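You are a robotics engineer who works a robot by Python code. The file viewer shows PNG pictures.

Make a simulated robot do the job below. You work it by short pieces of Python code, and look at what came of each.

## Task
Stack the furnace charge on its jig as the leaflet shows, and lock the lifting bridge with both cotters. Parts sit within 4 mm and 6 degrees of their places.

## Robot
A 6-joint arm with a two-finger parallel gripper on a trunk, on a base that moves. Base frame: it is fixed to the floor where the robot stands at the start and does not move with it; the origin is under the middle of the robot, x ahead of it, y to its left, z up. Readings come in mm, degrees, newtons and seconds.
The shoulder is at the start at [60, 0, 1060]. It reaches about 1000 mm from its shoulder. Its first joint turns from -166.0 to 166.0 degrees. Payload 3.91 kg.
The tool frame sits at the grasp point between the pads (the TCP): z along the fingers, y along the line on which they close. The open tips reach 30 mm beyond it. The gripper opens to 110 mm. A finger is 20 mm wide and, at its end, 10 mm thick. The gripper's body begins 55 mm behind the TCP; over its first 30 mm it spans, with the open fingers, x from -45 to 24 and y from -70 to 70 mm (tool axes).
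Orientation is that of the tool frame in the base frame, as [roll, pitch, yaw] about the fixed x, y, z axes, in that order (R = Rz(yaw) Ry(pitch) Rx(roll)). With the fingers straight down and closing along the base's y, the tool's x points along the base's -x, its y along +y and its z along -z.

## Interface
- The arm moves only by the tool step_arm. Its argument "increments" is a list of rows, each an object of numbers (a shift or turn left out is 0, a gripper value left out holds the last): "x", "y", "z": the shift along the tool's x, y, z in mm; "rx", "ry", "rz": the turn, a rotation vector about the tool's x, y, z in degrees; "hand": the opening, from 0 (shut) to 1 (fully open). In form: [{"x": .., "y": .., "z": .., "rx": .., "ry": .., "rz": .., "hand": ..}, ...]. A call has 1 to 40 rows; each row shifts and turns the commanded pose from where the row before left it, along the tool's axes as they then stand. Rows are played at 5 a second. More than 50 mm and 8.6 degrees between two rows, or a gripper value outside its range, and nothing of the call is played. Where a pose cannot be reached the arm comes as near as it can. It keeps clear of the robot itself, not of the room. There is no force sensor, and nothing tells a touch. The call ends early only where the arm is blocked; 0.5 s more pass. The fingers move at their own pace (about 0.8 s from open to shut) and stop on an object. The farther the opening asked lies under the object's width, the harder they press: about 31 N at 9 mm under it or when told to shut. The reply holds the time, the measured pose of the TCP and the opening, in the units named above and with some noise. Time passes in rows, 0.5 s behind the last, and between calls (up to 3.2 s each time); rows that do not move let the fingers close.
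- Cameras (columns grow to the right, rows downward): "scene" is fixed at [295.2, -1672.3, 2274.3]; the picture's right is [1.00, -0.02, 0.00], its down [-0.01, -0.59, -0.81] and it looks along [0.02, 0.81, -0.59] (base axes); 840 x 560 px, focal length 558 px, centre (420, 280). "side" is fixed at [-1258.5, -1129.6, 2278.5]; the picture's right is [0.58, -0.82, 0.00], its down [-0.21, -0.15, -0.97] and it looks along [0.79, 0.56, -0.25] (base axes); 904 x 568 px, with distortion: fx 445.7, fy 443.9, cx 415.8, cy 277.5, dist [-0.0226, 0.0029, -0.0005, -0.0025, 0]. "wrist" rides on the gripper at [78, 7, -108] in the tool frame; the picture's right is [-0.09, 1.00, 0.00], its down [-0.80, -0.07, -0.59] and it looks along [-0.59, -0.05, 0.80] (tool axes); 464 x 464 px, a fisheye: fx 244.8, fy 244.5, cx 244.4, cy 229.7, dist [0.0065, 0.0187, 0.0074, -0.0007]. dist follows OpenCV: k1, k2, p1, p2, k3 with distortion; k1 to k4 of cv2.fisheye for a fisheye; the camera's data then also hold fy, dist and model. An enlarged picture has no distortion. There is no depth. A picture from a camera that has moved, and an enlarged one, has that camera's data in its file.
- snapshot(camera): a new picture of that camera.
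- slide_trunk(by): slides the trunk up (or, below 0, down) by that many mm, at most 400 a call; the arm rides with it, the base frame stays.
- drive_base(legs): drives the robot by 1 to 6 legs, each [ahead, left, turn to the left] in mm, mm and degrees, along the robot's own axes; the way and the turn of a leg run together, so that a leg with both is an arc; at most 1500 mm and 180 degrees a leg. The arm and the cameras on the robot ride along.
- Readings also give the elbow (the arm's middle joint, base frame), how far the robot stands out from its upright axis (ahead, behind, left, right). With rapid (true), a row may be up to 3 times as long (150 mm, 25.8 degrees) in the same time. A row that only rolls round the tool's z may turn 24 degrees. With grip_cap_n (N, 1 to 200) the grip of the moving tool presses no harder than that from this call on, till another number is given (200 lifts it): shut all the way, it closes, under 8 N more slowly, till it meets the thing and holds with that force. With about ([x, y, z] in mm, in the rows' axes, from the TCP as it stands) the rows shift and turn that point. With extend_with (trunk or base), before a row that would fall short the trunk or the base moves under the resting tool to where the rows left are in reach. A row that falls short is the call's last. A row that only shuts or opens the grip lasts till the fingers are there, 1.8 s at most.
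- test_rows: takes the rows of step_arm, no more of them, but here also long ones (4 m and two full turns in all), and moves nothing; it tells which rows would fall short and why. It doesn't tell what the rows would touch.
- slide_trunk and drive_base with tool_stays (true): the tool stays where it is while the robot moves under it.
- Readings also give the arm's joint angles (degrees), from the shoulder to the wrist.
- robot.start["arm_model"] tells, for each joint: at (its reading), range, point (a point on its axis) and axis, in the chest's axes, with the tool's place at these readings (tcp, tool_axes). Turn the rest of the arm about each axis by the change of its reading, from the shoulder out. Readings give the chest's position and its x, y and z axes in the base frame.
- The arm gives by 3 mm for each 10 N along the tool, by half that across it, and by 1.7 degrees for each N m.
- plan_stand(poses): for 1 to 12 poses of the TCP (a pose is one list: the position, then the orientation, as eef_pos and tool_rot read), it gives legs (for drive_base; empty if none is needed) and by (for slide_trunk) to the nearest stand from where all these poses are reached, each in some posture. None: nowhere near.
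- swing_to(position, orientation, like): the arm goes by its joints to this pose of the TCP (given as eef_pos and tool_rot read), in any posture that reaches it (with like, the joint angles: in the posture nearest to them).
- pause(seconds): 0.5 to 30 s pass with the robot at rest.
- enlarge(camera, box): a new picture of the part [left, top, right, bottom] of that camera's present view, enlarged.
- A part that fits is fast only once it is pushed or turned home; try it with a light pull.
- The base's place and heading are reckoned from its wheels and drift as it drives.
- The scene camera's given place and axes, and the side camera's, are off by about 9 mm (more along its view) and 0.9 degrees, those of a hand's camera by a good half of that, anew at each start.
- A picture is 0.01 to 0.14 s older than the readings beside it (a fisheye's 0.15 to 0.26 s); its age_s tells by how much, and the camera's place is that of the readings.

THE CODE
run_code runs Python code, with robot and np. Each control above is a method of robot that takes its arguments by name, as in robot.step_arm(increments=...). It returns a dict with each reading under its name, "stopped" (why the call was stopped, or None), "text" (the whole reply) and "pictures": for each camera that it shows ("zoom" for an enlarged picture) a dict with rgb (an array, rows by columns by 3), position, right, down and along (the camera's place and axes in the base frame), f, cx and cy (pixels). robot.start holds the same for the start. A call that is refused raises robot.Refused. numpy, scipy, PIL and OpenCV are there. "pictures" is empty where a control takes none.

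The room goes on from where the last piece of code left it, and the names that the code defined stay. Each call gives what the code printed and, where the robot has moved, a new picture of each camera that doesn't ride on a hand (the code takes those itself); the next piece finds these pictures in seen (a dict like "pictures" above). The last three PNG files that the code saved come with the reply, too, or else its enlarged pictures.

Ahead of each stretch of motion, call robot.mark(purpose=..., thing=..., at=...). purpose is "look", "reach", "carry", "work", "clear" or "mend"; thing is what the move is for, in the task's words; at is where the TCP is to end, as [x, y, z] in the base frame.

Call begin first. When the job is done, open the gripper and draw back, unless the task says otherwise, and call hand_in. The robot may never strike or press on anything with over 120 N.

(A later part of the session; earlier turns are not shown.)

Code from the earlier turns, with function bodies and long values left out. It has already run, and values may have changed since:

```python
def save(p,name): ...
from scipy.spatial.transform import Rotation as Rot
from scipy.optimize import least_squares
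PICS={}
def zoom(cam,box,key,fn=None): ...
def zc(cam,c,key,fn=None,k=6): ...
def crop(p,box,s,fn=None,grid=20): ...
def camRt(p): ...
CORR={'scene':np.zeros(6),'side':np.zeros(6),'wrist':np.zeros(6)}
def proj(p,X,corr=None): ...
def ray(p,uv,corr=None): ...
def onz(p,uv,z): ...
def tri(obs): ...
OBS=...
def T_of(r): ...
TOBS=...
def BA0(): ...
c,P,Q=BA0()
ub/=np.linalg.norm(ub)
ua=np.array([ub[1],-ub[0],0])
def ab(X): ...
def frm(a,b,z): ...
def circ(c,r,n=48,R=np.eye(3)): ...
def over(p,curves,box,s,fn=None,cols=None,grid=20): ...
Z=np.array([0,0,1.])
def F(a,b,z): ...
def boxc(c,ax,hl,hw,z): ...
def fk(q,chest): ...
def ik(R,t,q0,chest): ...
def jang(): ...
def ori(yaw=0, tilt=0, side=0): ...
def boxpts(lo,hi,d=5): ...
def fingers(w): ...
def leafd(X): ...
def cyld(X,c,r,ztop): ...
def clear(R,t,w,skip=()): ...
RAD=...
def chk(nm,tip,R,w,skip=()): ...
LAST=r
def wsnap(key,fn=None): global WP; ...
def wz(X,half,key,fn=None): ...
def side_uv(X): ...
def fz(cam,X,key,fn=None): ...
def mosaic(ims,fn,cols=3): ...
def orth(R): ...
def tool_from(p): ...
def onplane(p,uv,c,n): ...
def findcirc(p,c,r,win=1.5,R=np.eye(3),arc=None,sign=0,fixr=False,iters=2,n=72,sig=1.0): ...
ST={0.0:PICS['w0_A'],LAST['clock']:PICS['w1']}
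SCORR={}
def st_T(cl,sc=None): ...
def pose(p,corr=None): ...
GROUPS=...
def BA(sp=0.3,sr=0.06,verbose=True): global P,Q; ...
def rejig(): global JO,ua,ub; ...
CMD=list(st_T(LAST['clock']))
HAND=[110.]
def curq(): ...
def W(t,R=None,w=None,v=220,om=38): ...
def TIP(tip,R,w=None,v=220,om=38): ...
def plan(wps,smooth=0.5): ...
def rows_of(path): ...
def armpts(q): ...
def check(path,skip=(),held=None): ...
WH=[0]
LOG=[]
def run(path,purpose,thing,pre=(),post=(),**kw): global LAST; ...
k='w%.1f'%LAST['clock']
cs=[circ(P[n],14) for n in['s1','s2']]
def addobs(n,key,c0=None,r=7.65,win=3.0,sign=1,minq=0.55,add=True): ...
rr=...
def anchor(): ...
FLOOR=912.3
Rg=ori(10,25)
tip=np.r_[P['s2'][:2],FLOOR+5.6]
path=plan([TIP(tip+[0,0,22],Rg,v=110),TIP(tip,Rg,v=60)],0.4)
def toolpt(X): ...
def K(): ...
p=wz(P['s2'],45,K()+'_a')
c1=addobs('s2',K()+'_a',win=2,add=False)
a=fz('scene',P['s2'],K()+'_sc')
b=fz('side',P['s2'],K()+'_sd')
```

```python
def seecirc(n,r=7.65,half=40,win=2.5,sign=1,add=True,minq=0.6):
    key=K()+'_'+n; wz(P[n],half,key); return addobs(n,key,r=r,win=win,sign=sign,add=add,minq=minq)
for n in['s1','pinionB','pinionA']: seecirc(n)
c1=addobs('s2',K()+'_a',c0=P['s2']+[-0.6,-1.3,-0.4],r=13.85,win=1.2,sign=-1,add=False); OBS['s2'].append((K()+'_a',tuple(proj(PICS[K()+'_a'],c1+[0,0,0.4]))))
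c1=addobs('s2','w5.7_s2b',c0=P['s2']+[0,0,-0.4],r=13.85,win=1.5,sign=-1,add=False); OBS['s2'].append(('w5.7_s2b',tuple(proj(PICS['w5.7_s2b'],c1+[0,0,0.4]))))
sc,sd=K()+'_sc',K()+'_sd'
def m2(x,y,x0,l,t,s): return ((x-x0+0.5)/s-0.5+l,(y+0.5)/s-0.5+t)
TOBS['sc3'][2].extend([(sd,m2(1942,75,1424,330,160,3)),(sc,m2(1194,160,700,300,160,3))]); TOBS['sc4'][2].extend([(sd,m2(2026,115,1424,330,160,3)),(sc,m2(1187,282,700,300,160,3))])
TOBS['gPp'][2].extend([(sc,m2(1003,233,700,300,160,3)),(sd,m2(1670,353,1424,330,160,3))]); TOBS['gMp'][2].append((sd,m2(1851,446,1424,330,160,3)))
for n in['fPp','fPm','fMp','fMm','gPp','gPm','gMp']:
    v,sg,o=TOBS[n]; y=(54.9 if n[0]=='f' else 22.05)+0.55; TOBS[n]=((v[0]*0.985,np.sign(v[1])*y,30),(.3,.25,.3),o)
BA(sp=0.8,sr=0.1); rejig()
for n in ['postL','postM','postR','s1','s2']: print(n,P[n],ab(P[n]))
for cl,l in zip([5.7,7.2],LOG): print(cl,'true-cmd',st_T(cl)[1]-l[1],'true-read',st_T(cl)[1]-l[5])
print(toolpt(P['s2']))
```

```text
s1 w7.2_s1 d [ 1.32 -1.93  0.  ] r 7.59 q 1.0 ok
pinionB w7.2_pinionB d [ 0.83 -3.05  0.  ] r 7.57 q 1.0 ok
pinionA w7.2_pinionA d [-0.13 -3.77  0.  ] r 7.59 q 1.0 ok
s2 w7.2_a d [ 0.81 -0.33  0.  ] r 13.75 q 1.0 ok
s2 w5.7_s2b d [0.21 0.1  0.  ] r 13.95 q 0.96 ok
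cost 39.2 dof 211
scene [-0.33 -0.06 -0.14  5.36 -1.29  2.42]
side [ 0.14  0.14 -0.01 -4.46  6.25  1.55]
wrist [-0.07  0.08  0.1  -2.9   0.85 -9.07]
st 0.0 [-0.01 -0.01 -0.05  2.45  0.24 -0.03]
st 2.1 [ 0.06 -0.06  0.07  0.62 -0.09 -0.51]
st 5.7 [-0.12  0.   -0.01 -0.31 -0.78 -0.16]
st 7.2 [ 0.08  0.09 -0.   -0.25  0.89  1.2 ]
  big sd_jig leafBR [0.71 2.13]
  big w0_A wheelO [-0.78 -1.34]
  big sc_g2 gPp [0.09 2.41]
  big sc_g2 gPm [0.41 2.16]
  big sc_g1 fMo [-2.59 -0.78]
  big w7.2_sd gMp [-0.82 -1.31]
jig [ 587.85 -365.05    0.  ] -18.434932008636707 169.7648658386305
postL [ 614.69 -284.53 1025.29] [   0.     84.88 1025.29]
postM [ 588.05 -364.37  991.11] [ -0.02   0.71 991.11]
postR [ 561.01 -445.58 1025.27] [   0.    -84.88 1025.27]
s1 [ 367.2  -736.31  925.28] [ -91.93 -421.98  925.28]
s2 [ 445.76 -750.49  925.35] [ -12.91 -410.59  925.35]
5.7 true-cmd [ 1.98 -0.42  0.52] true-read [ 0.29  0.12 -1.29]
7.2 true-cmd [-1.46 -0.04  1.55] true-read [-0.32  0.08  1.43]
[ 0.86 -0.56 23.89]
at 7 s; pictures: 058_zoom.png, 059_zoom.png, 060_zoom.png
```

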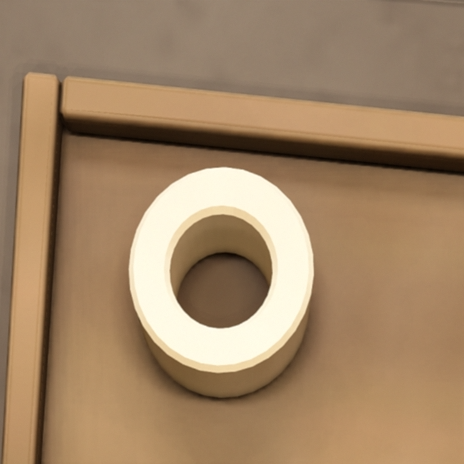

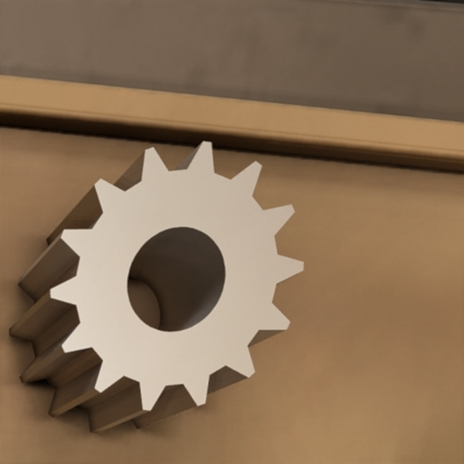

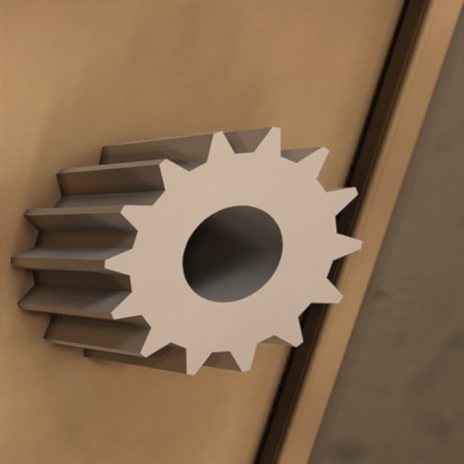

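```python
anchor()
def ringpts(top,r,h,R):
    return np.vstack([circ(top,r,24,R),circ(top-h*R[:,2],r,24,R)])
Rg=ori(10,25); t_now=CMD[1]+30*CMD[0][:,2]
held_top=toolpt(P['s2']); held_top[1]=0; Rpart=CMD[0].T
Rp=ori(0,25)
def tcp_for(top_world,R,held): return np.asarray(top_world)-R@held
hov=P['postL']+[0,0,10+12.7]
wp=[W(CMD[1]+[0,0,45],v=130),W(tcp_for(frm(-15,-230,1085),Rp,held_top),Rp),W(tcp_for(hov+[0,0,22],Rp,held_top)),W(tcp_for(hov,Rp,held_top),v=90)]
HAND[0]=19.; WH[0]=28; path=plan(wp); check(path,['s2'],ringpts(held_top,14,12.7,Rpart))
RAD.pop('s2')
run(path,'carry','spacer',pre=[{'hand':19/110}])
p=wz(P['postL'],45,K()+'_a'); q_=wz(P['postM'],40,K()+'_M')
a=fz('scene',P['postL'],K()+'_sc'); b=fz('side',P['postL'],K()+'_sd')
mosaic([WP,p,q_,crop(a,(320,130,520,330),3),crop(b,(350,130,550,330),3)],'a.png')
```

```text
rows 18 ikerr 0.0 q [-17.  36.  76.   7.  93.  15.] {'wheelB': 18.2, 'pinionO': 21.4, 'floor': 7.5, 'h_postL': 12.2, 'h_wheelB': 18.6, 'postL': 15.3}
t 12.6 stopped None grip 26.4 | cam-cmd [ 0.8   0.94 -5.  ] [-0.23 -0.06  0.32] | read-cam (tool) [ 2.35 -0.85  0.52] | trunk [-475.0, 65.0]
at 13 s; pictures: scene, side, a.png
```

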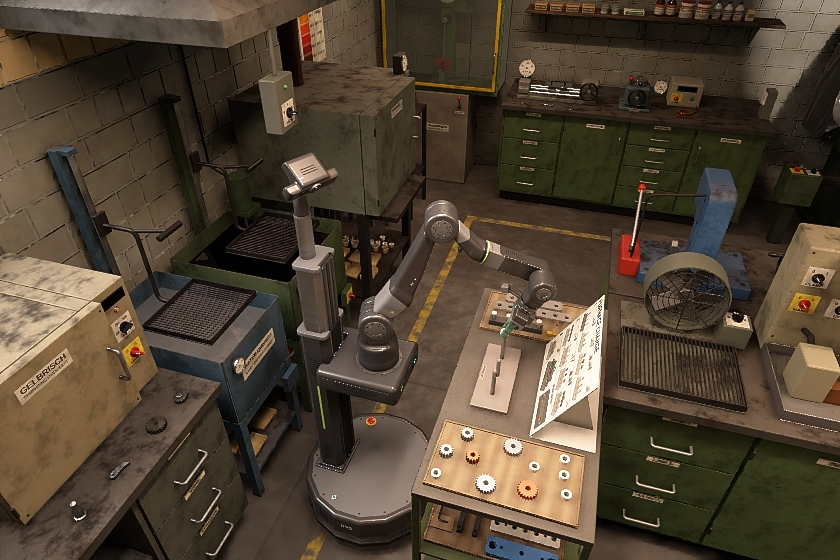

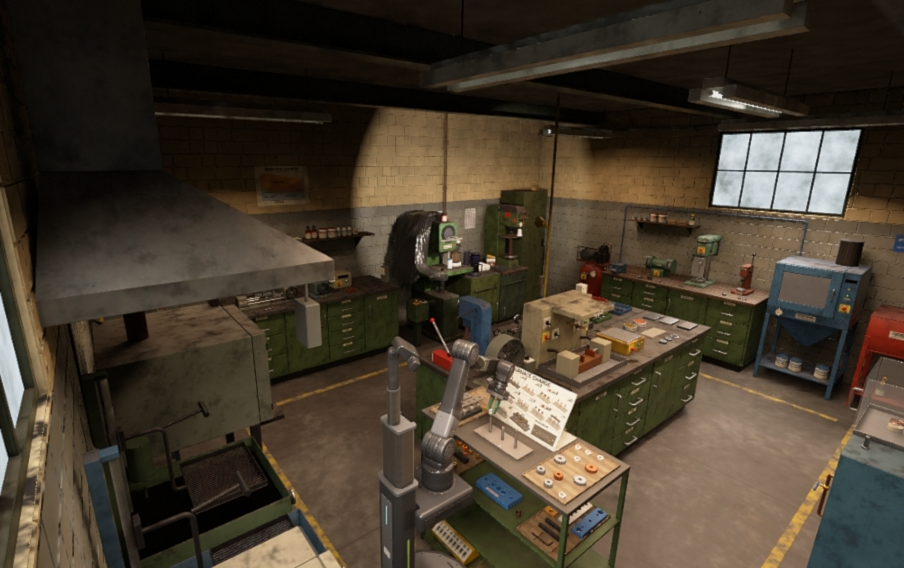

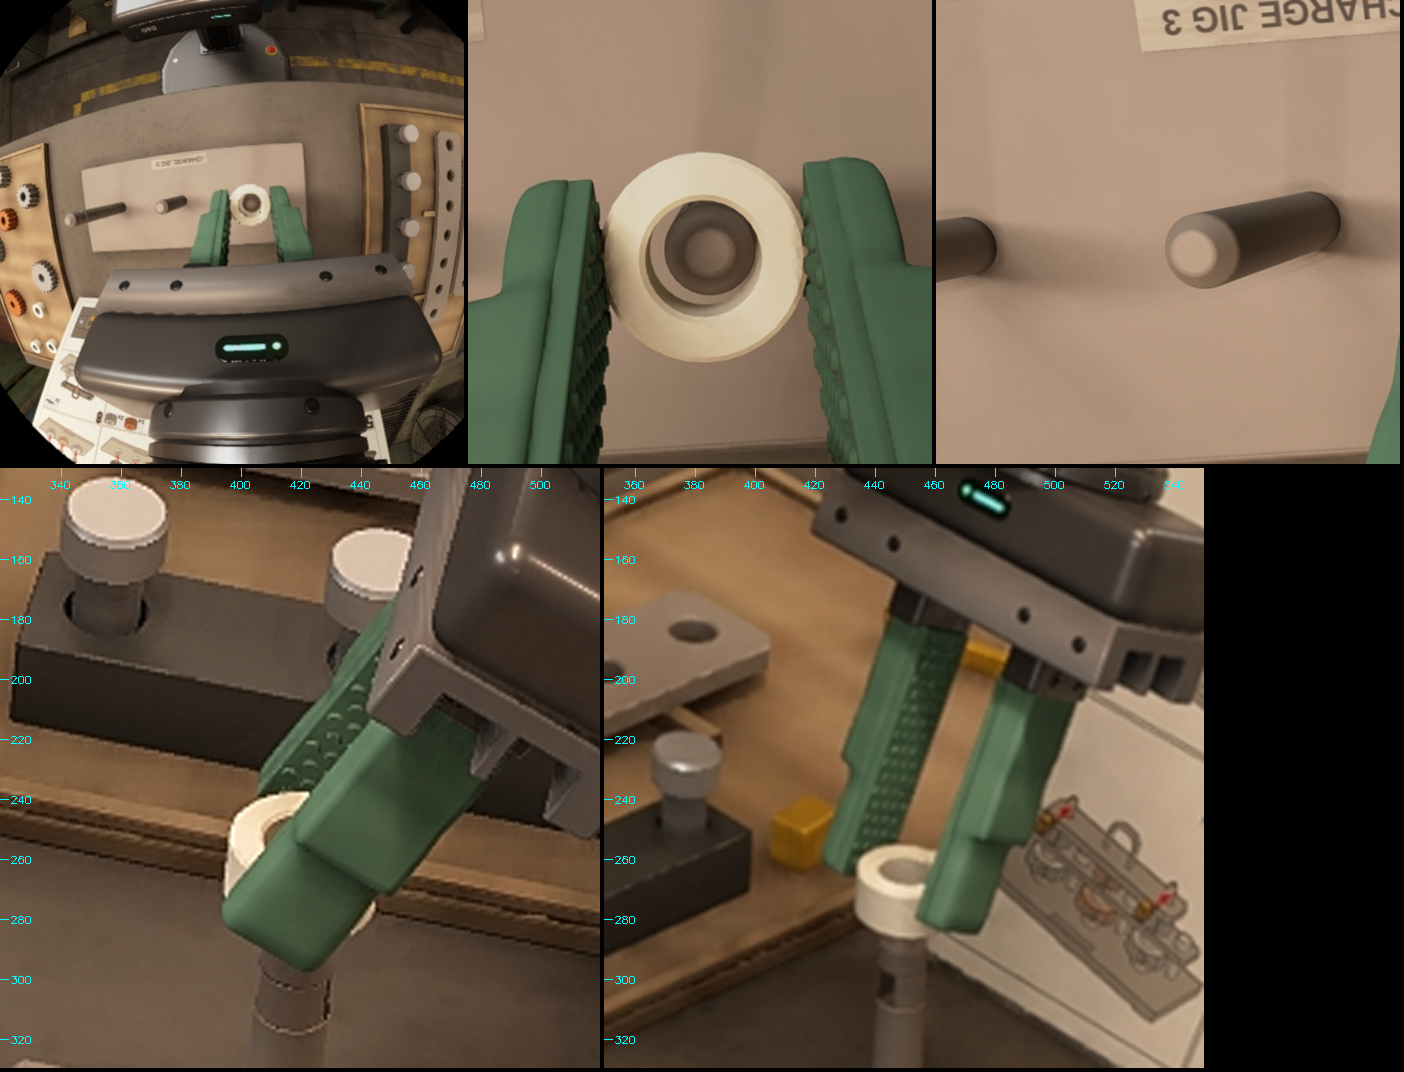

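```python
for n in['pinionA','wheelA','h1','h2','h3']: seecirc(n,r=7.6 if n[0]!='h' else 7.75,win=4.5,minq=.5)
for n in['pin1','pin2','pin3']: seecirc(n,r=9.6,win=3,sign=-1,add=False)
wz(P['postR'],40,K()+'_R')
cs={}
for n,key,uv in[('postL',K()+'_a',(710-468,252)),('postM',K()+'_M',(1192-936,252))]:
    c0=onz(PICS[key],uv,P[n][2]); cs[n]=addobs(n,key,c0=c0,r=3.5,win=1,sign=-1); print(cs[n]-P[n])
cs['postR']=addobs('postR',K()+'_R',r=3.5,win=2.5,sign=-1,add=False)
mosaic([over(PICS[K()+'_'+kk],[circ(cs[n],3.5)],(132,132,332,332),3) for n,kk in[('postL','a'),('postM','M'),('postR','R')]],'a.png')
```

```text
pinionA w12.6_pinionA d [2.72 1.81 0.  ] r 7.62 q 1.0 ok
wheelA w12.6_wheelA d [2.13 0.61 0.  ] r 7.59 q 0.99 ok
h1 w12.6_h1 d [2.88 0.09 0.  ] r 7.88 q 0.93 ok
h2 w12.6_h2 d [2.97 0.2  0.  ] r 7.88 q 0.97 ok
h3 w12.6_h3 d [2.83 0.21 0.  ] r 7.9 q 0.94 ok
pin1 w12.6_pin1 d [3.44 0.89 0.  ] r 10.93 q 0.79 REJ
pin2 w12.6_pin2 d [2.86 1.11 0.  ] r 10.95 q 0.76 REJ
pin3 w12.6_pin3 d [3.22 0.95 0.  ] r 10.95 q 0.81 REJ
postL w12.6_a d [ 0.13 -0.09  0.  ] r 3.6 q 0.95 ok
[2.62 0.75 0.  ]
postM w12.6_M d [0.29 0.06 0.  ] r 4.16 q 1.0 REJ
[ 2.31 -0.06  0.  ]
postR w12.6_R d [2.09 0.6  0.  ] r 3.74 q 0.92 ok
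at 13 s; pictures: a.png
```

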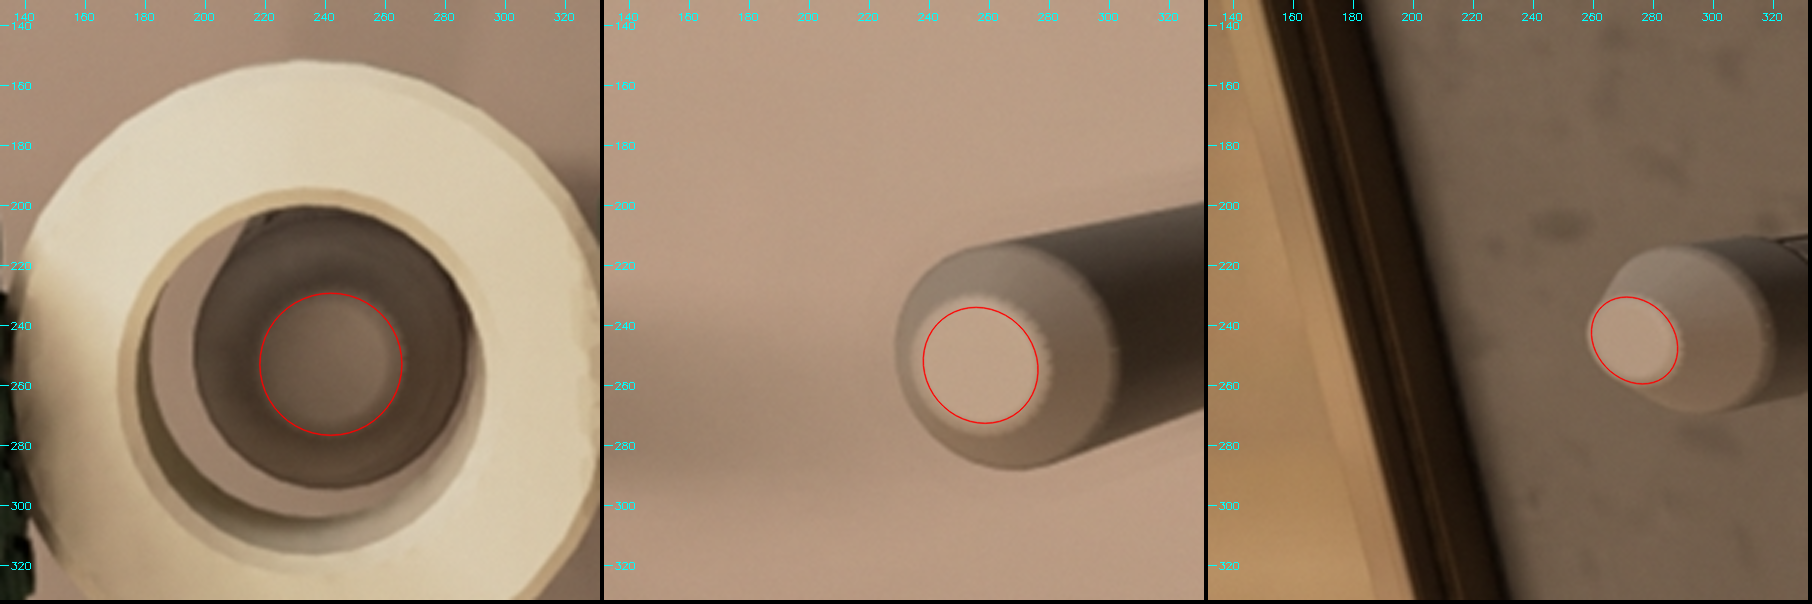

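```python
OBS['postM'].append((K()+'_M',tuple(proj(PICS[K()+'_M'],cs['postM'])))); OBS['postR'].append((K()+'_R',tuple(proj(PICS[K()+'_R'],cs['postR']))))
for n in['pin1','pin2','pin3']:
    c1=addobs(n,K()+'_'+n,c0=P[n]+[3,0.8,-0.8],r=10.8,win=1.2,sign=-1,add=False)
sc,sd=K()+'_sc',K()+'_sd'
for n,uv in[('sc1',(841,514)),('sc2',(894,543)),('sc3',(1023.5,614.5)),('sc4',(1078.5,644.5))]: TOBS[n][2].append((sd,m2(uv[0],uv[1]-468,604,350,130,3)))
for n,uv in[('sc3',(416,576)),('sc4',(398,648))]: TOBS[n][2].append((sc,m2(uv[0],uv[1]-468,0,320,130,3)))
BA(sp=1.2,sr=0.1); rejig()
for n in ['postL','postM','postR','s1','pin1','h1']: print(n,P[n],ab(P[n]))
for cl,l in zip([5.7,7.2,12.6],LOG): print(cl,'true-cmd',st_T(cl)[1]-l[1],'true-read',st_T(cl)[1]-l[5])
R,t=st_T(LAST['clock']); top=R@held_top+t; print('held top',top)
p=PICS[K()+'_a']
c1,r1,ql,_=findcirc(p,top-0.4*Z,13.8,win=2,sign=-1,iters=3); print('outer',c1,r1,ql)
c2,r2,ql,_=findcirc(p,c1,7.6,win=0.8,sign=1,arc=(100,260)); print('inner',c2,r2,ql)
print('post',P['postL'],'need',P['postL']-c1, 'tilt',np.degrees(Rot.from_matrix(R@Rpart).as_rotvec()))
mosaic([over(p,[circ(c1,13.8),circ(c1,7.6),circ(c1-12*Z,7.6),circ(P['postL']-5*Z,7)],(112,122,362,372),3),over(PICS[sd],[circ(c1,13.9),circ(c1-12*Z,13.9)],(400,230,500,330),7.5)],'a.png')
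```

```text
pin1 w12.6_pin1 d [0.47 0.71 0.  ] r 10.96 q 0.78 ok
pin2 w12.6_pin2 d [0.07 0.87 0.  ] r 10.99 q 0.76 ok
pin3 w12.6_pin3 d [0.6  0.64 0.  ] r 10.99 q 0.81 ok
cost 42.3 dof 239
scene [-0.3   0.02 -0.09  4.06 -0.62  1.9 ]
side [ 0.16  0.23  0.04 -6.77  6.42  1.84]
wrist [-0.04  0.07  0.17 -2.9   0.95 -9.14]
st 0.0 [-0.01 -0.05 -0.09  3.62  0.6   0.1 ]
st 2.1 [ 0.05 -0.09  0.03  1.28  0.18 -0.61]
st 5.7 [-0.11 -0.01 -0.03 -0.05 -0.63 -0.41]
st 7.2 [ 0.07  0.07 -0.03 -0.    1.    0.92]
st 12.6 [ 0.04  0.1   0.04 -1.3  -0.57  0.23]
  big sd_jig leafBR [0.71 2.12]
  big w0_A wheelO [-0.8 -1.3]
  big sc_g2 gPp [0.08 2.36]
  big sc_g2 gPm [0.38 2.07]
  big sc_g1 fMo [-2.52 -0.83]
  big w7.2_sd gMp [-0.77 -1.39]
jig [ 588.79 -365.04    0.  ] -18.613676170135545 170.2265611250794
postL [ 615.95 -284.38 1025.24] [   0.     85.11 1025.24]
postM [ 588.86 -364.9   991.48] [  0.02   0.15 991.48]
postR [ 561.62 -445.7  1025.32] [   0.    -85.11 1025.32]
s1 [ 367.42 -736.07  924.96] [ -91.36 -422.28  924.96]
pin1 [611.49 -87.93 959.59] [-66.94 269.86 959.59]
h1 [646.47  -0.31 927.29] [-61.75 364.06 927.29]
5.7 true-cmd [ 2.23 -0.27  0.27] true-read [ 0.54  0.26 -1.54]
7.2 true-cmd [-1.21  0.08  1.27] true-read [-0.07  0.2   1.16]
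12.6 true-cmd [-0.51  0.37 -4.77] true-read [ 1.2  -0.5  -0.29]
held top [ 614.15 -284.3  1043.22]
outer [ 614.81 -284.64 1042.82] 14.035207039836694 0.8181818181818182
inner [ 614.84 -284.65 1042.82] 7.809415268891514 0.9714285714285714
post [ 615.95 -284.38 1025.24] need [  1.14   0.26 -17.58] tilt [-0.36  0.06 -9.51]
at 13 s; pictures: a.png
```

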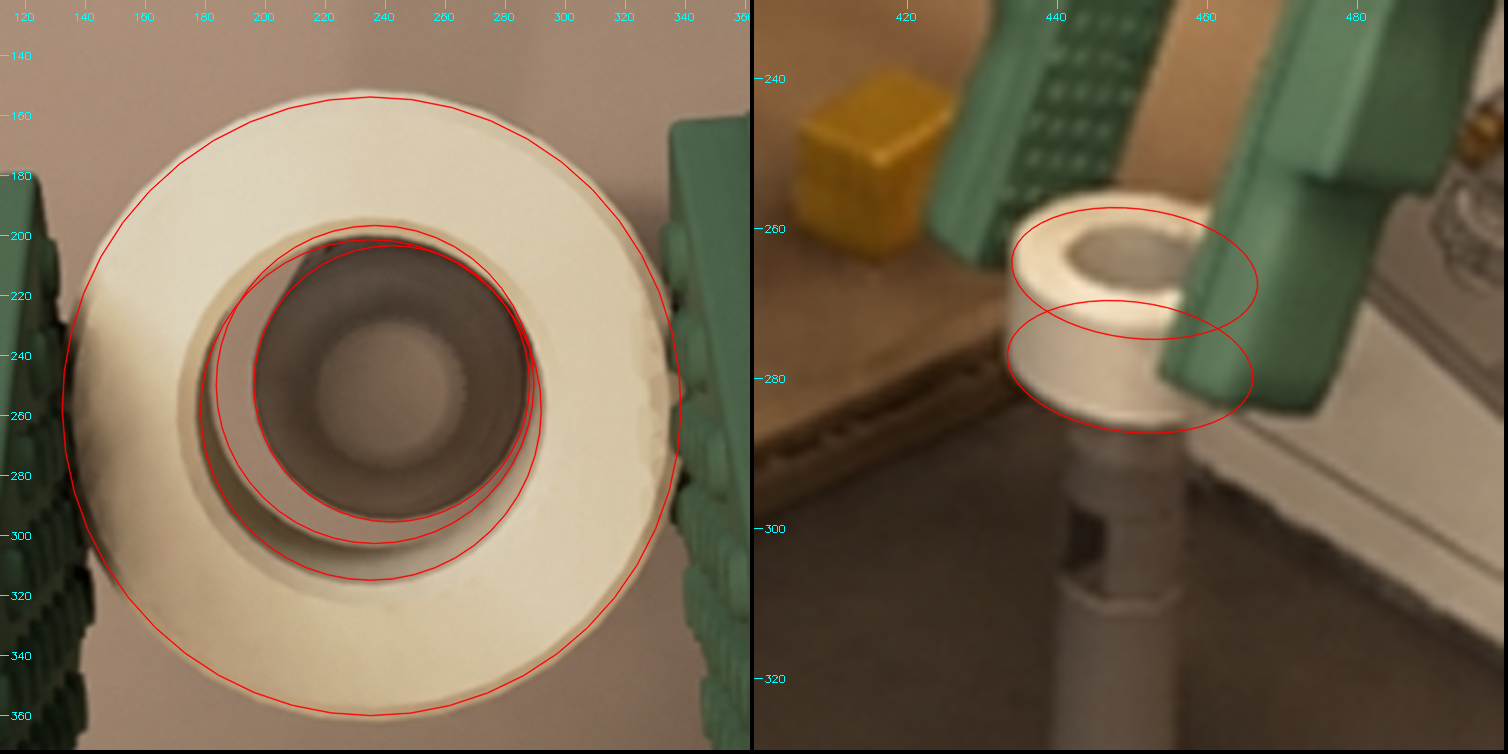

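```python
anchor()
d=np.array([1.14,0.26,0]); Rp=ori(0,25)
def keep(R_new,dpos,held):  # TCP that moves the held point by dpos with the tool turned to R_new
    return CMD[0]@held+CMD[1]+np.asarray(dpos)-R_new@held
path=plan([W(keep(Rp,d+[0,0,-2],held_top),Rp,v=12),W(keep(Rp,d+[0,0,-20],held_top),v=45),W(keep(Rp,d+[0,0,-100],held_top),v=90),W(keep(Rp,d+[0,0,-109],held_top),v=35)],0.3); check(path)
run(path,'carry','spacer')
p=wz(P['postL']-50*Z,55,K()+'_a')
X=np.r_[P['postL'][:2],960]
a=fz('scene',X,K()+'_sc'); b=fz('side',X,K()+'_sd')
cs=[circ(np.r_[P['postL'][:2],921],14),circ(np.r_[P['postL'][:2],934],14)]
mosaic([WP,p,over(a,cs,(330,200,530,400),3),over(b,cs,(350,180,550,380),3)],'a.png',2)
```

```text
rows 11 ikerr 0.0 q [-17.  45.  81.   7.  78.  14.] {'postL': 4.6, 'floor': 11.1}
t 15.1 stopped None grip 26.4 | cam-cmd [-1.22  0.62  0.69] [-0.2   0.14  0.13] | read-cam (tool) [ 1.05  0.91 -0.62] | trunk [-475.0, 65.0]
at 15 s; pictures: scene, side, a.png
```

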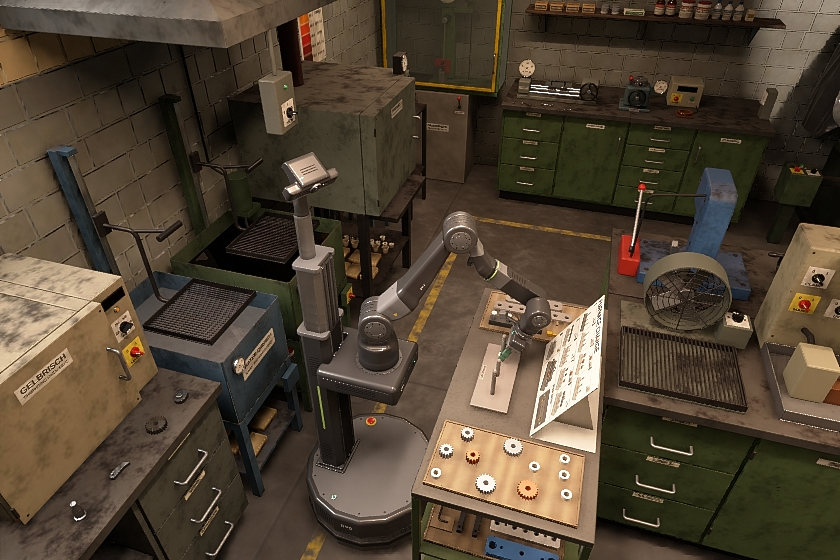

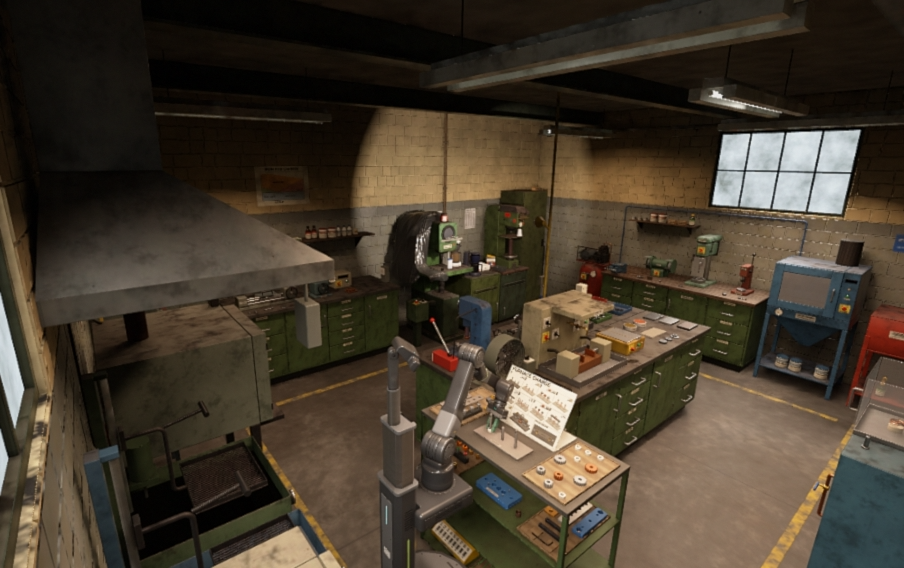

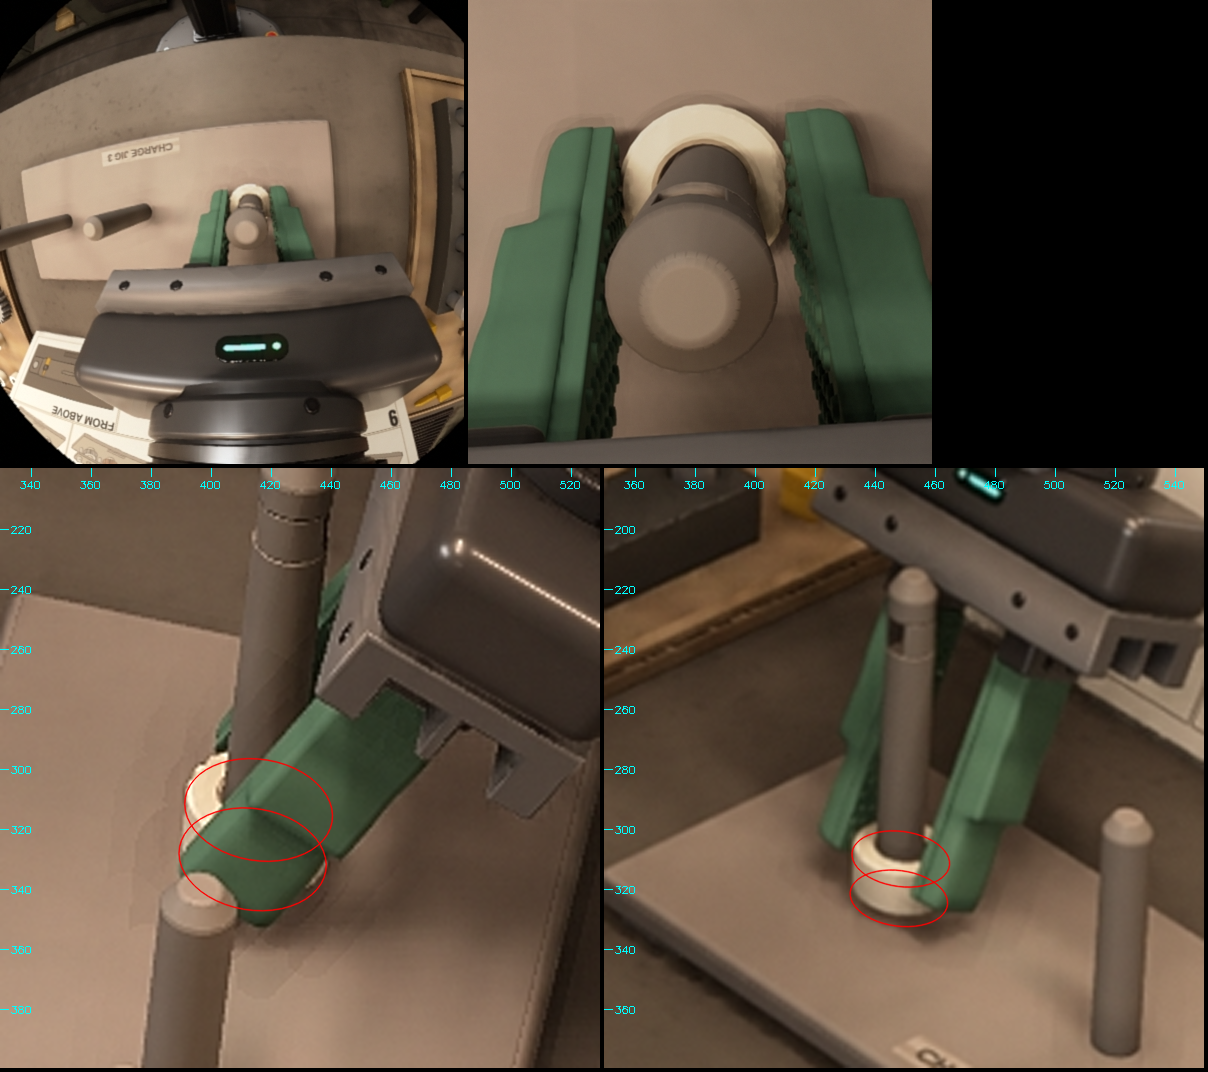

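```python
def localize(obs,prior=1.2,pr=0.1,quiet=False):
    # obs: list of (point, picture key, uv) ; fits this station's pose
    cl=LAST['clock']; R0_,t0_=tool_from(ST[cl]); rd=np.array(LAST['eef_pos'])-t0_
    def res(s):
        c=dict(CORR); c['st']={cl:s}
        r=[s[:3]/pr,s[3:]/prior,(s[3:]-rd)/prior]
        for X,key,uv in obs: r.append((proj(PICS[key],X,c)-uv)/1.0)
        return np.concatenate(r)
    s=least_squares(res,np.zeros(6),loss='soft_l1'); SCORR[cl]=s.x; CORR['st'][cl]=s.x
    if not quiet: print('localized',s.x,'n',len(obs),'rms',round(float(np.sqrt(np.mean(s.fun[9:]**2))) if obs else 0,2),'true-cmd',st_T(cl)[1]-LOG[-1][1])
LM={'postL':(3.65,-1),'postR':(3.65,-1),'postM':(4.15,-1),**{n:(7.6,1) for n in['s1','s3','s4','s5','s6','wheelA','wheelB','wheelO','pinionA','pinionB','pinionO']},**{n:(7.8,1) for n in['h1','h2','h3','h4','h5','h6','h7','b1','b2']}}
def hidden(X):
    R,t=st_T(LAST['clock']); c=pose(WP)[1]; uv=proj(WP,X)
    if not(15<uv[0]<449 and 15<uv[1]<268-(uv[0]-110)*0.06-6) : return True
    S=(np.linspace(c,X,120)-t)@R; w=LAST['grip_width']/2
    return bool(np.any((np.abs(S[:,0])<14)&(np.abs(S[:,1])>w-4)&(np.abs(S[:,1])<w+18)&(S[:,2]<34)&(S[:,2]>-60)))
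def look(names=None,keep_=True,maxd=420):
    localize([],quiet=True); obs=[]; c=pose(WP)[1]
    for n in (names or LM):
        if n not in LM or hidden(P[n]) or np.linalg.norm(P[n]-c)>maxd: continue
        r_,sg=LM[n]; key=K()+'_'+n; p=wz(P[n],40,key)
        c1,r1,ql,_=findcirc(p,P[n],r_,win=3.0 if r_>5 else 2.2,sign=sg,iters=4); ok=ql>0.7 and abs(r1/r_-1)<(0.04 if r_>5 else 0.09)
        print(' ',n,(c1-P[n])[:2],round(r1,2),round(ql,2),'' if ok else 'REJ',end=';')
        if ok: obs.append((n,key,tuple(proj(p,c1))))
    print(); localize([(P[n],k_,uv) for n,k_,uv in obs])
    if keep_:
        for n,k_,uv in obs: OBS[n].append((k_,uv))
    return obs
look(['postL','postM'])
anchor()
HAND[0]=19.; t1=CMD[1]+[0,0,-2.5]
path=[(CMD[0],t1,19.),(CMD[0],t1,19.),(CMD[0],t1,44.)]
c0=list(CMD); CMD[1]=t1; HAND[0]=44.; WH[0]=0
p2=plan([W(t1-45*CMD[0][:,2],v=130),W(t1-45*CMD[0][:,2]+15*ua-15*ub+[0,0,90])]); CMD[:]=c0; HAND[0]=19.
path+=p2; check(path); print(rows_of(path)[:4])
run(path,'clear','spacer')
a=fz('scene',X,K()+'_sc'); b=fz('side',X,K()+'_sd')
cs=[circ(np.r_[P['postL'][:2],921],14),circ(np.r_[P['postL'][:2],934],14)]
mosaic([over(a,cs,(330,200,530,400),3),over(b,cs,(350,180,550,380),3)],'a.png',2)
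```

```text
postL [-2.92  0.72] 4.88 0.75 REJ;  postM [0.63 0.47] 4.12 0.53 REJ;
localized [ 0.    0.    0.   -0.18  0.54  0.5 ] n 0 rms 0 true-cmd [-1.41  1.16  1.19]
rows 10 ikerr 0.0 q [-15.  38.  69.   6.  97.  14.] {'postL': 1.7, 'floor': 9.7}
[{'x': -1.0592, 'y': 0.0102, 'z': 2.2645, 'rx': 0.0, 'ry': 0.0, 'rz': 0.0}, {'x': 0.0, 'y': 0.0, 'z': 0.0, 'rx': 0.0, 'ry': 0.0, 'rz': 0.0}, {'x': 0.0, 'y': 0.0, 'z': 0.0, 'rx': 0.0, 'ry': 0.0, 'rz': 0.0, 'hand': 0.4}, {'x': 0.0, 'y': -0.0, 'z': -4.7447, 'rx': -0.0, 'ry': -0.0, 'rz': 0.0}]
t 17.9 stopped None grip 44.1 | cam-cmd [ 0.49 -3.36 -1.17] [ 0.45  0.   -0.08] | read-cam (tool) [1.75 0.35 0.38] | trunk [-475.0, 65.0]
at 18 s; pictures: scene, side, a.png
```

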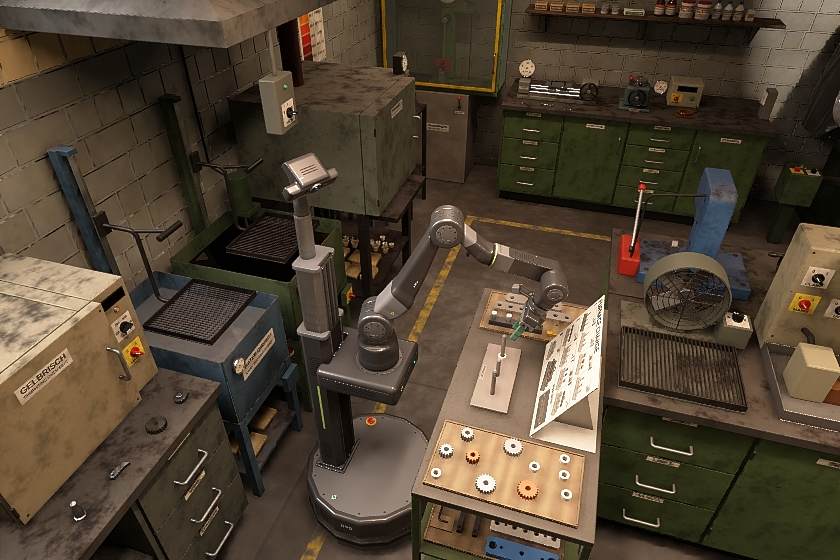

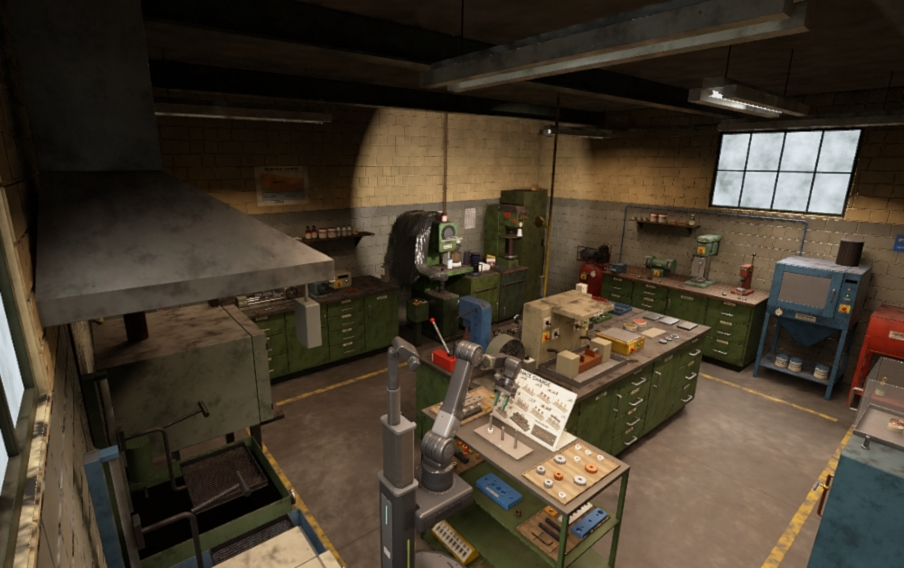

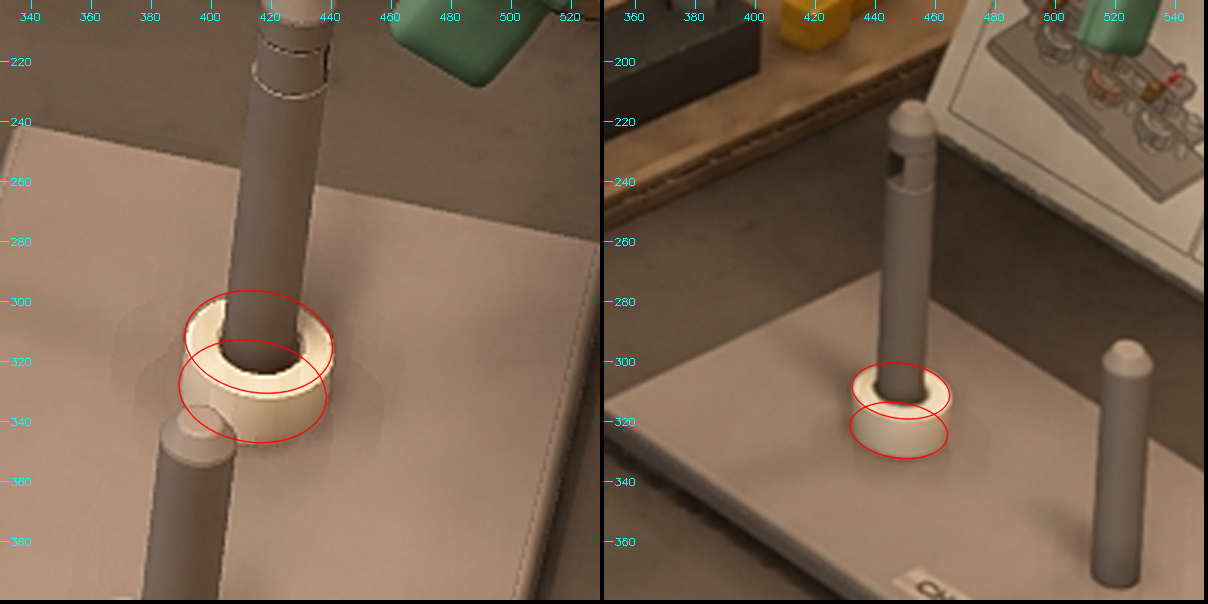

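```python
look()
a=fz('scene',frm(-70,-400,915),'t1'); b=fz('side',frm(-70,-400,915),'t2')
mosaic([crop(a,(260,240,420,400),5),crop(b,(340,260,500,420),5)],'a.png')
mosaic([crop(PICS['w5.7_s1'],(20,50,220,250),4),crop(PICS['w7.2_s1'],(0,50,200,250),4)],'b.png')
```

```text
postL [0.16 0.78] 3.73 1.0 ;  postR [-0.18 -0.79] 3.73 0.97 ;  postM [0.12 0.02] 4.19 1.0 ;  h2 [0.51 1.93] 7.92 0.94 ;  h3 [0.65 1.81] 7.93 0.96 ;  h4 [0.92 1.86] 7.93 0.97 ;
localized [ 0.03  0.   -0.02 -1.08 -0.14 -1.41] n 6 rms 0.27 true-cmd [-0.59 -3.5  -2.58]
at 18 s; pictures: a.png, b.png
```

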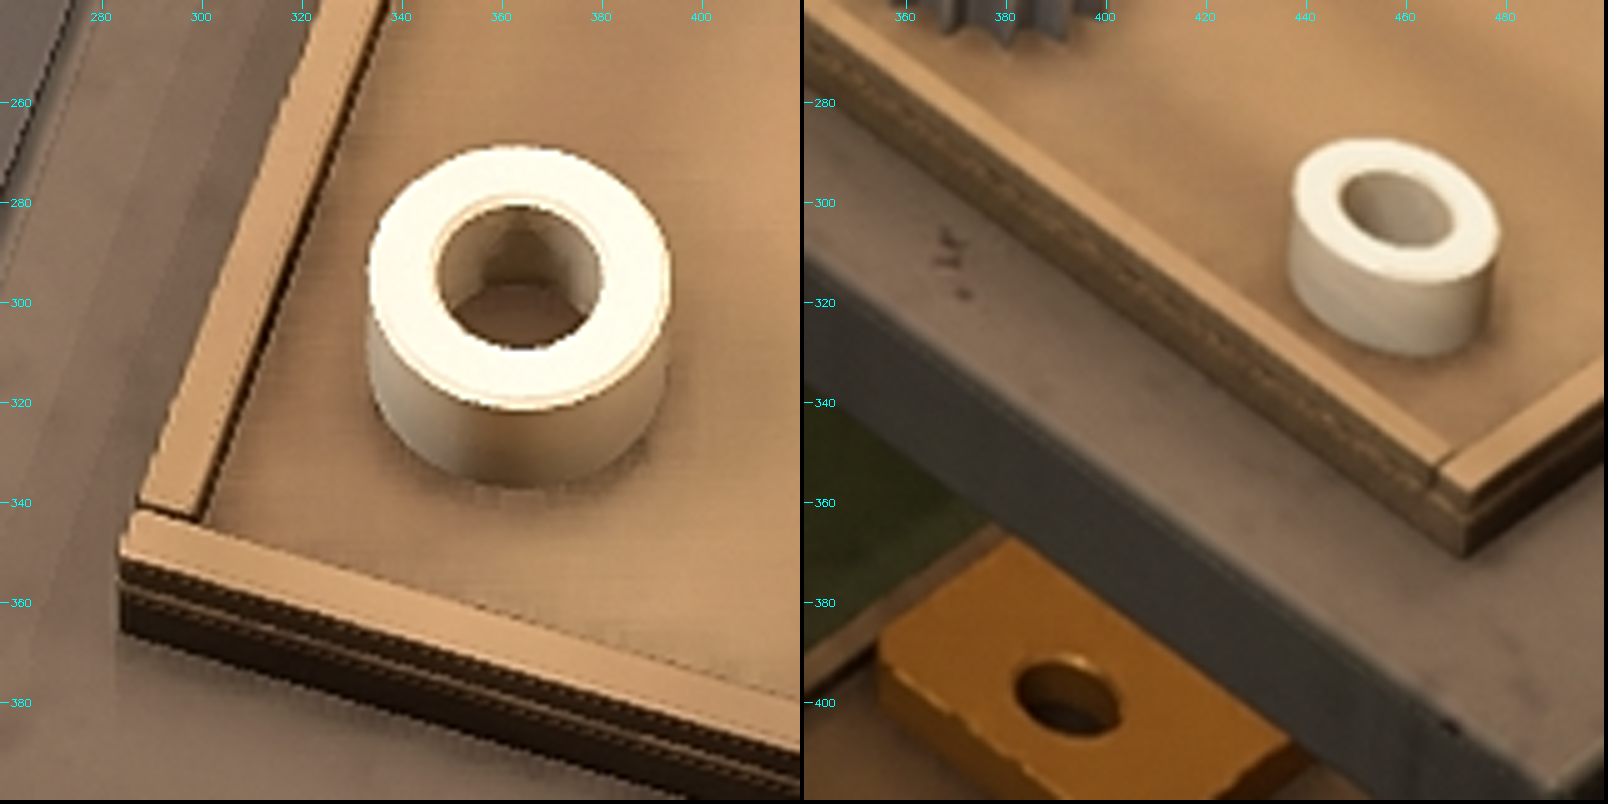

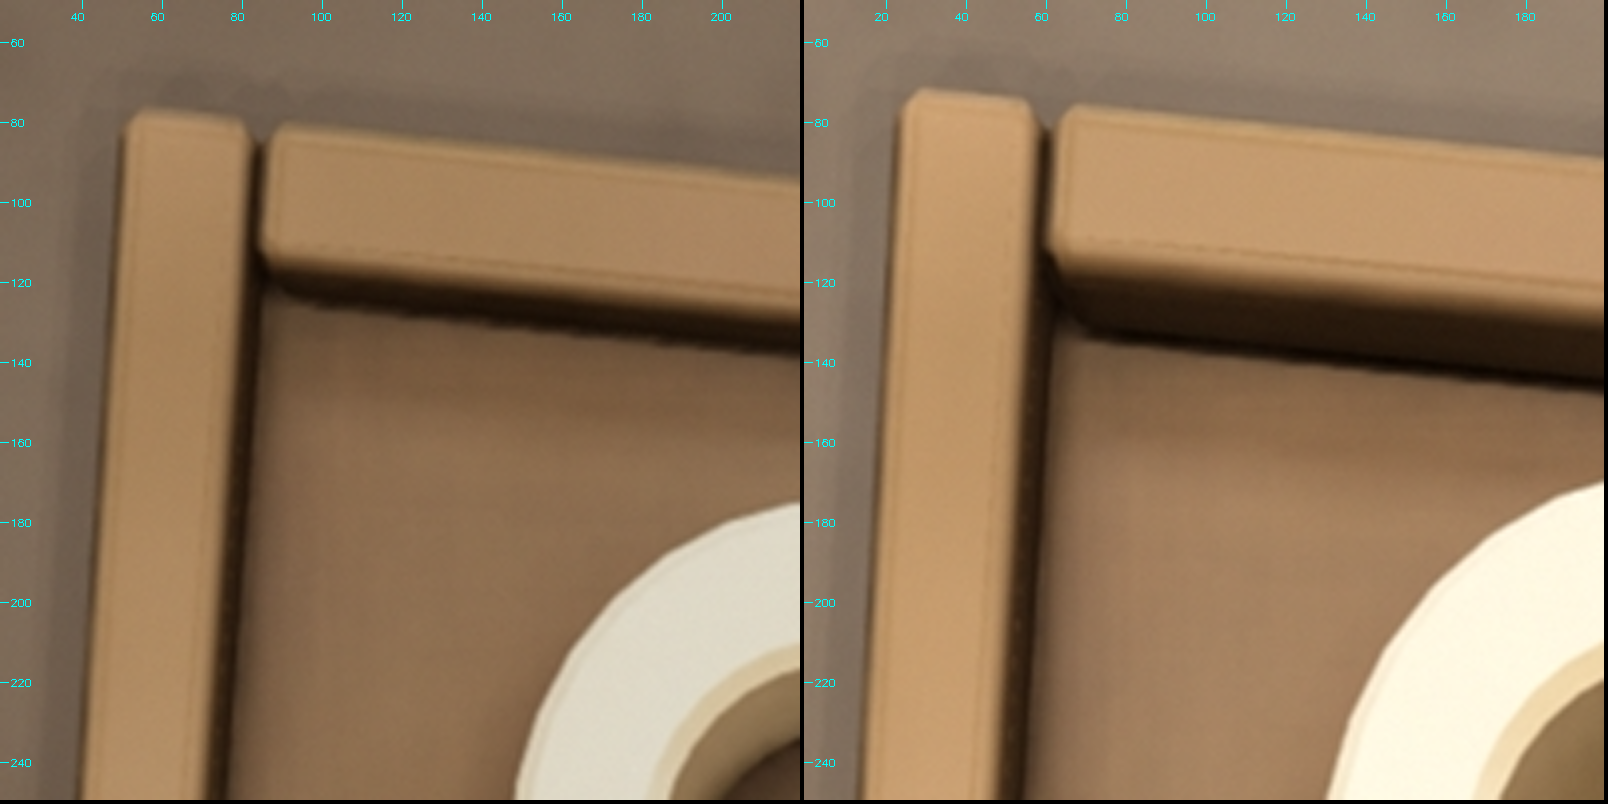

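```python
X,e=tri([('t1',(300,343)),('t2',(470.5,351)),('w5.7_s1',(84,112)),('w7.2_s1',(60,112))]); print('rim corner',ab(X),e)
for k_,uv in[('sc_trayA1',(221,46)),('sc_trayA2',(738,170))]: print(ab(onz(PICS[k_],uv,X[2])))
R,t=st_T(LAST['clock']); CMD[0]=Rot.from_rotvec(np.radians([-0.1,0,-0.1])).as_matrix()@R
OFFS=[]
def anchor():
    R,t=st_T(LAST['clock']); OFFS.append((LAST['clock'],t-CMD[1],np.degrees(Rot.from_matrix(R@CMD[0].T).as_rotvec()))); CMD[1]=t
anchor()
def trayA(names):
    for n in names:
        key=K()+'_sc'+n; fz('scene',P[n],key); addobs(n,key,add=False,win=2)
trayA(['s3'])
Rg=ori(-45,25); tip=np.r_[P['s3'][:2],FLOOR+5.6]
path=plan([TIP(frm(70,-180,1060),ori(-25,25)),TIP(tip+[0,0,65],Rg),TIP(tip+[0,0,30],Rg,v=110)]); check(path)
check(path+plan([TIP(tip+[0,0,30],Rg),TIP(tip,Rg)])[-3:],['s3'])
```

```text
rim corner [-114.71 -449.88  915.87] [1.0871693975402197, 0.6327676308252892, 0.4818349171976138, 0.3805853845701727]
[-111.1  -231.94  915.87]
[ 296.35 -239.97  915.87]
s3 w17.9_scs3 d [ 0.09 -0.03  0.  ] r 7.66 q 0.9 ok
rows 15 ikerr 0.9 q [ 25.  75.  14.   9. 114.  21.] {'s3': 21.1}
rows 18 ikerr 0.9 q [ 25.  77.  16.   9. 111.  21.] {'floor': 0.7, 'wheelO': 14.2}
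at 18 s; pictures: 098_zoom.png
```

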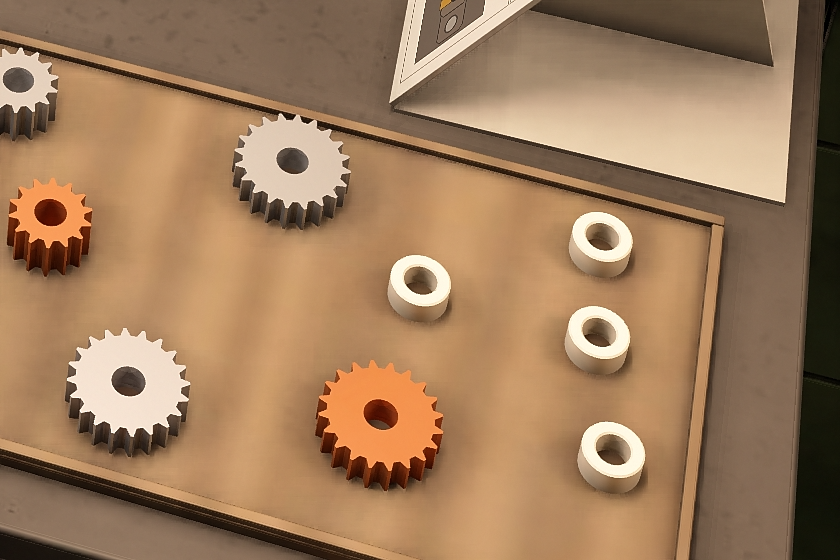

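```python
Rg=ori(-85,25); tip=np.r_[P['s3'][:2],FLOOR+5.6]
path=plan([TIP(frm(70,-180,1060),ori(-50,25),om=40),TIP(tip+[0,0,65],Rg,om=40),TIP(tip+[0,0,30],Rg,v=110)]); check(path)
chk2=lambda R,tip,w,skip=():check([(R,np.array(tip)-30*R[:,2],w)],skip)
chk2(Rg,tip,44,['s3']); chk2(Rg,np.r_[P['postR'][:2],927],44); chk2(Rg,np.r_[P['postR'][:2],1060],28)
tr=robot.test_rows(increments=rows_of(path))['text']; print(tr)
if 'every row' in tr:
    run(path,'reach','spacer'); LM.pop('s3'); look(); anchor(); print(OFFS[-1])
    p=wz(P['s3'],40,K()+'_a'); c1,r1,ql,_=findcirc(p,P['s3']-0.4*Z,13.8,win=3,sign=-1,iters=4); print(c1-P['s3'],r1,ql); trayA(['s3'])
    mosaic([WP,over(p,[circ(c1,r1)],(0,0,464,464),1)],'a.png')
```

```text
rows 15 ikerr 0.0 q [30. 67. 29. 20. 98. 55.] {'s3': 21.1}
rows 1 ikerr 0.0 q [30. 69. 30. 20. 95. 54.] {'floor': 0.7}
rows 1 ikerr 0.0 q [15. 39. 89. 26. 63. 55.] {'postR': 7.2, 'floor': 9.8}
rows 1 ikerr 0.0 q [15. 27. 82. 24. 80. 63.] {}
every row is in reach
t 22.0 stopped None grip 44.1 | cam-cmd [1.44 1.11 5.47] [-0.02 -0.24 -0.08] | read-cam (tool) [ 1.85 -1.61  2.36] | trunk [-475.0, 65.0]
  s4 [2.5  0.94] 7.78 1.0 ;  s5 [2.45 0.53] 7.79 1.0 ;  wheelA [1.56 1.23] 7.78 1.0 ;  pinionA [1.26 1.25] 7.68 1.0 ;  pinionB [1.25 0.94] 7.7 1.0 ;  pinionO [1.33 1.06] 7.7 1.0 ;
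localized [ 0.    0.14  0.   -2.25  0.59 -1.76] n 6 rms 0.28 true-cmd [-0.81  1.71  3.72]
(22.0, array([-0.81,  1.71,  3.72]), array([-0.02, -0.1 , -0.08]))
[ 0.08 -0.07 -0.4 ] 13.987906273625761 1.0
s3 w22.0_scs3 d [ 0.35 -0.14  0.  ] r 7.97 q 0.53 REJ
at 22 s; pictures: scene, side, a.png
```

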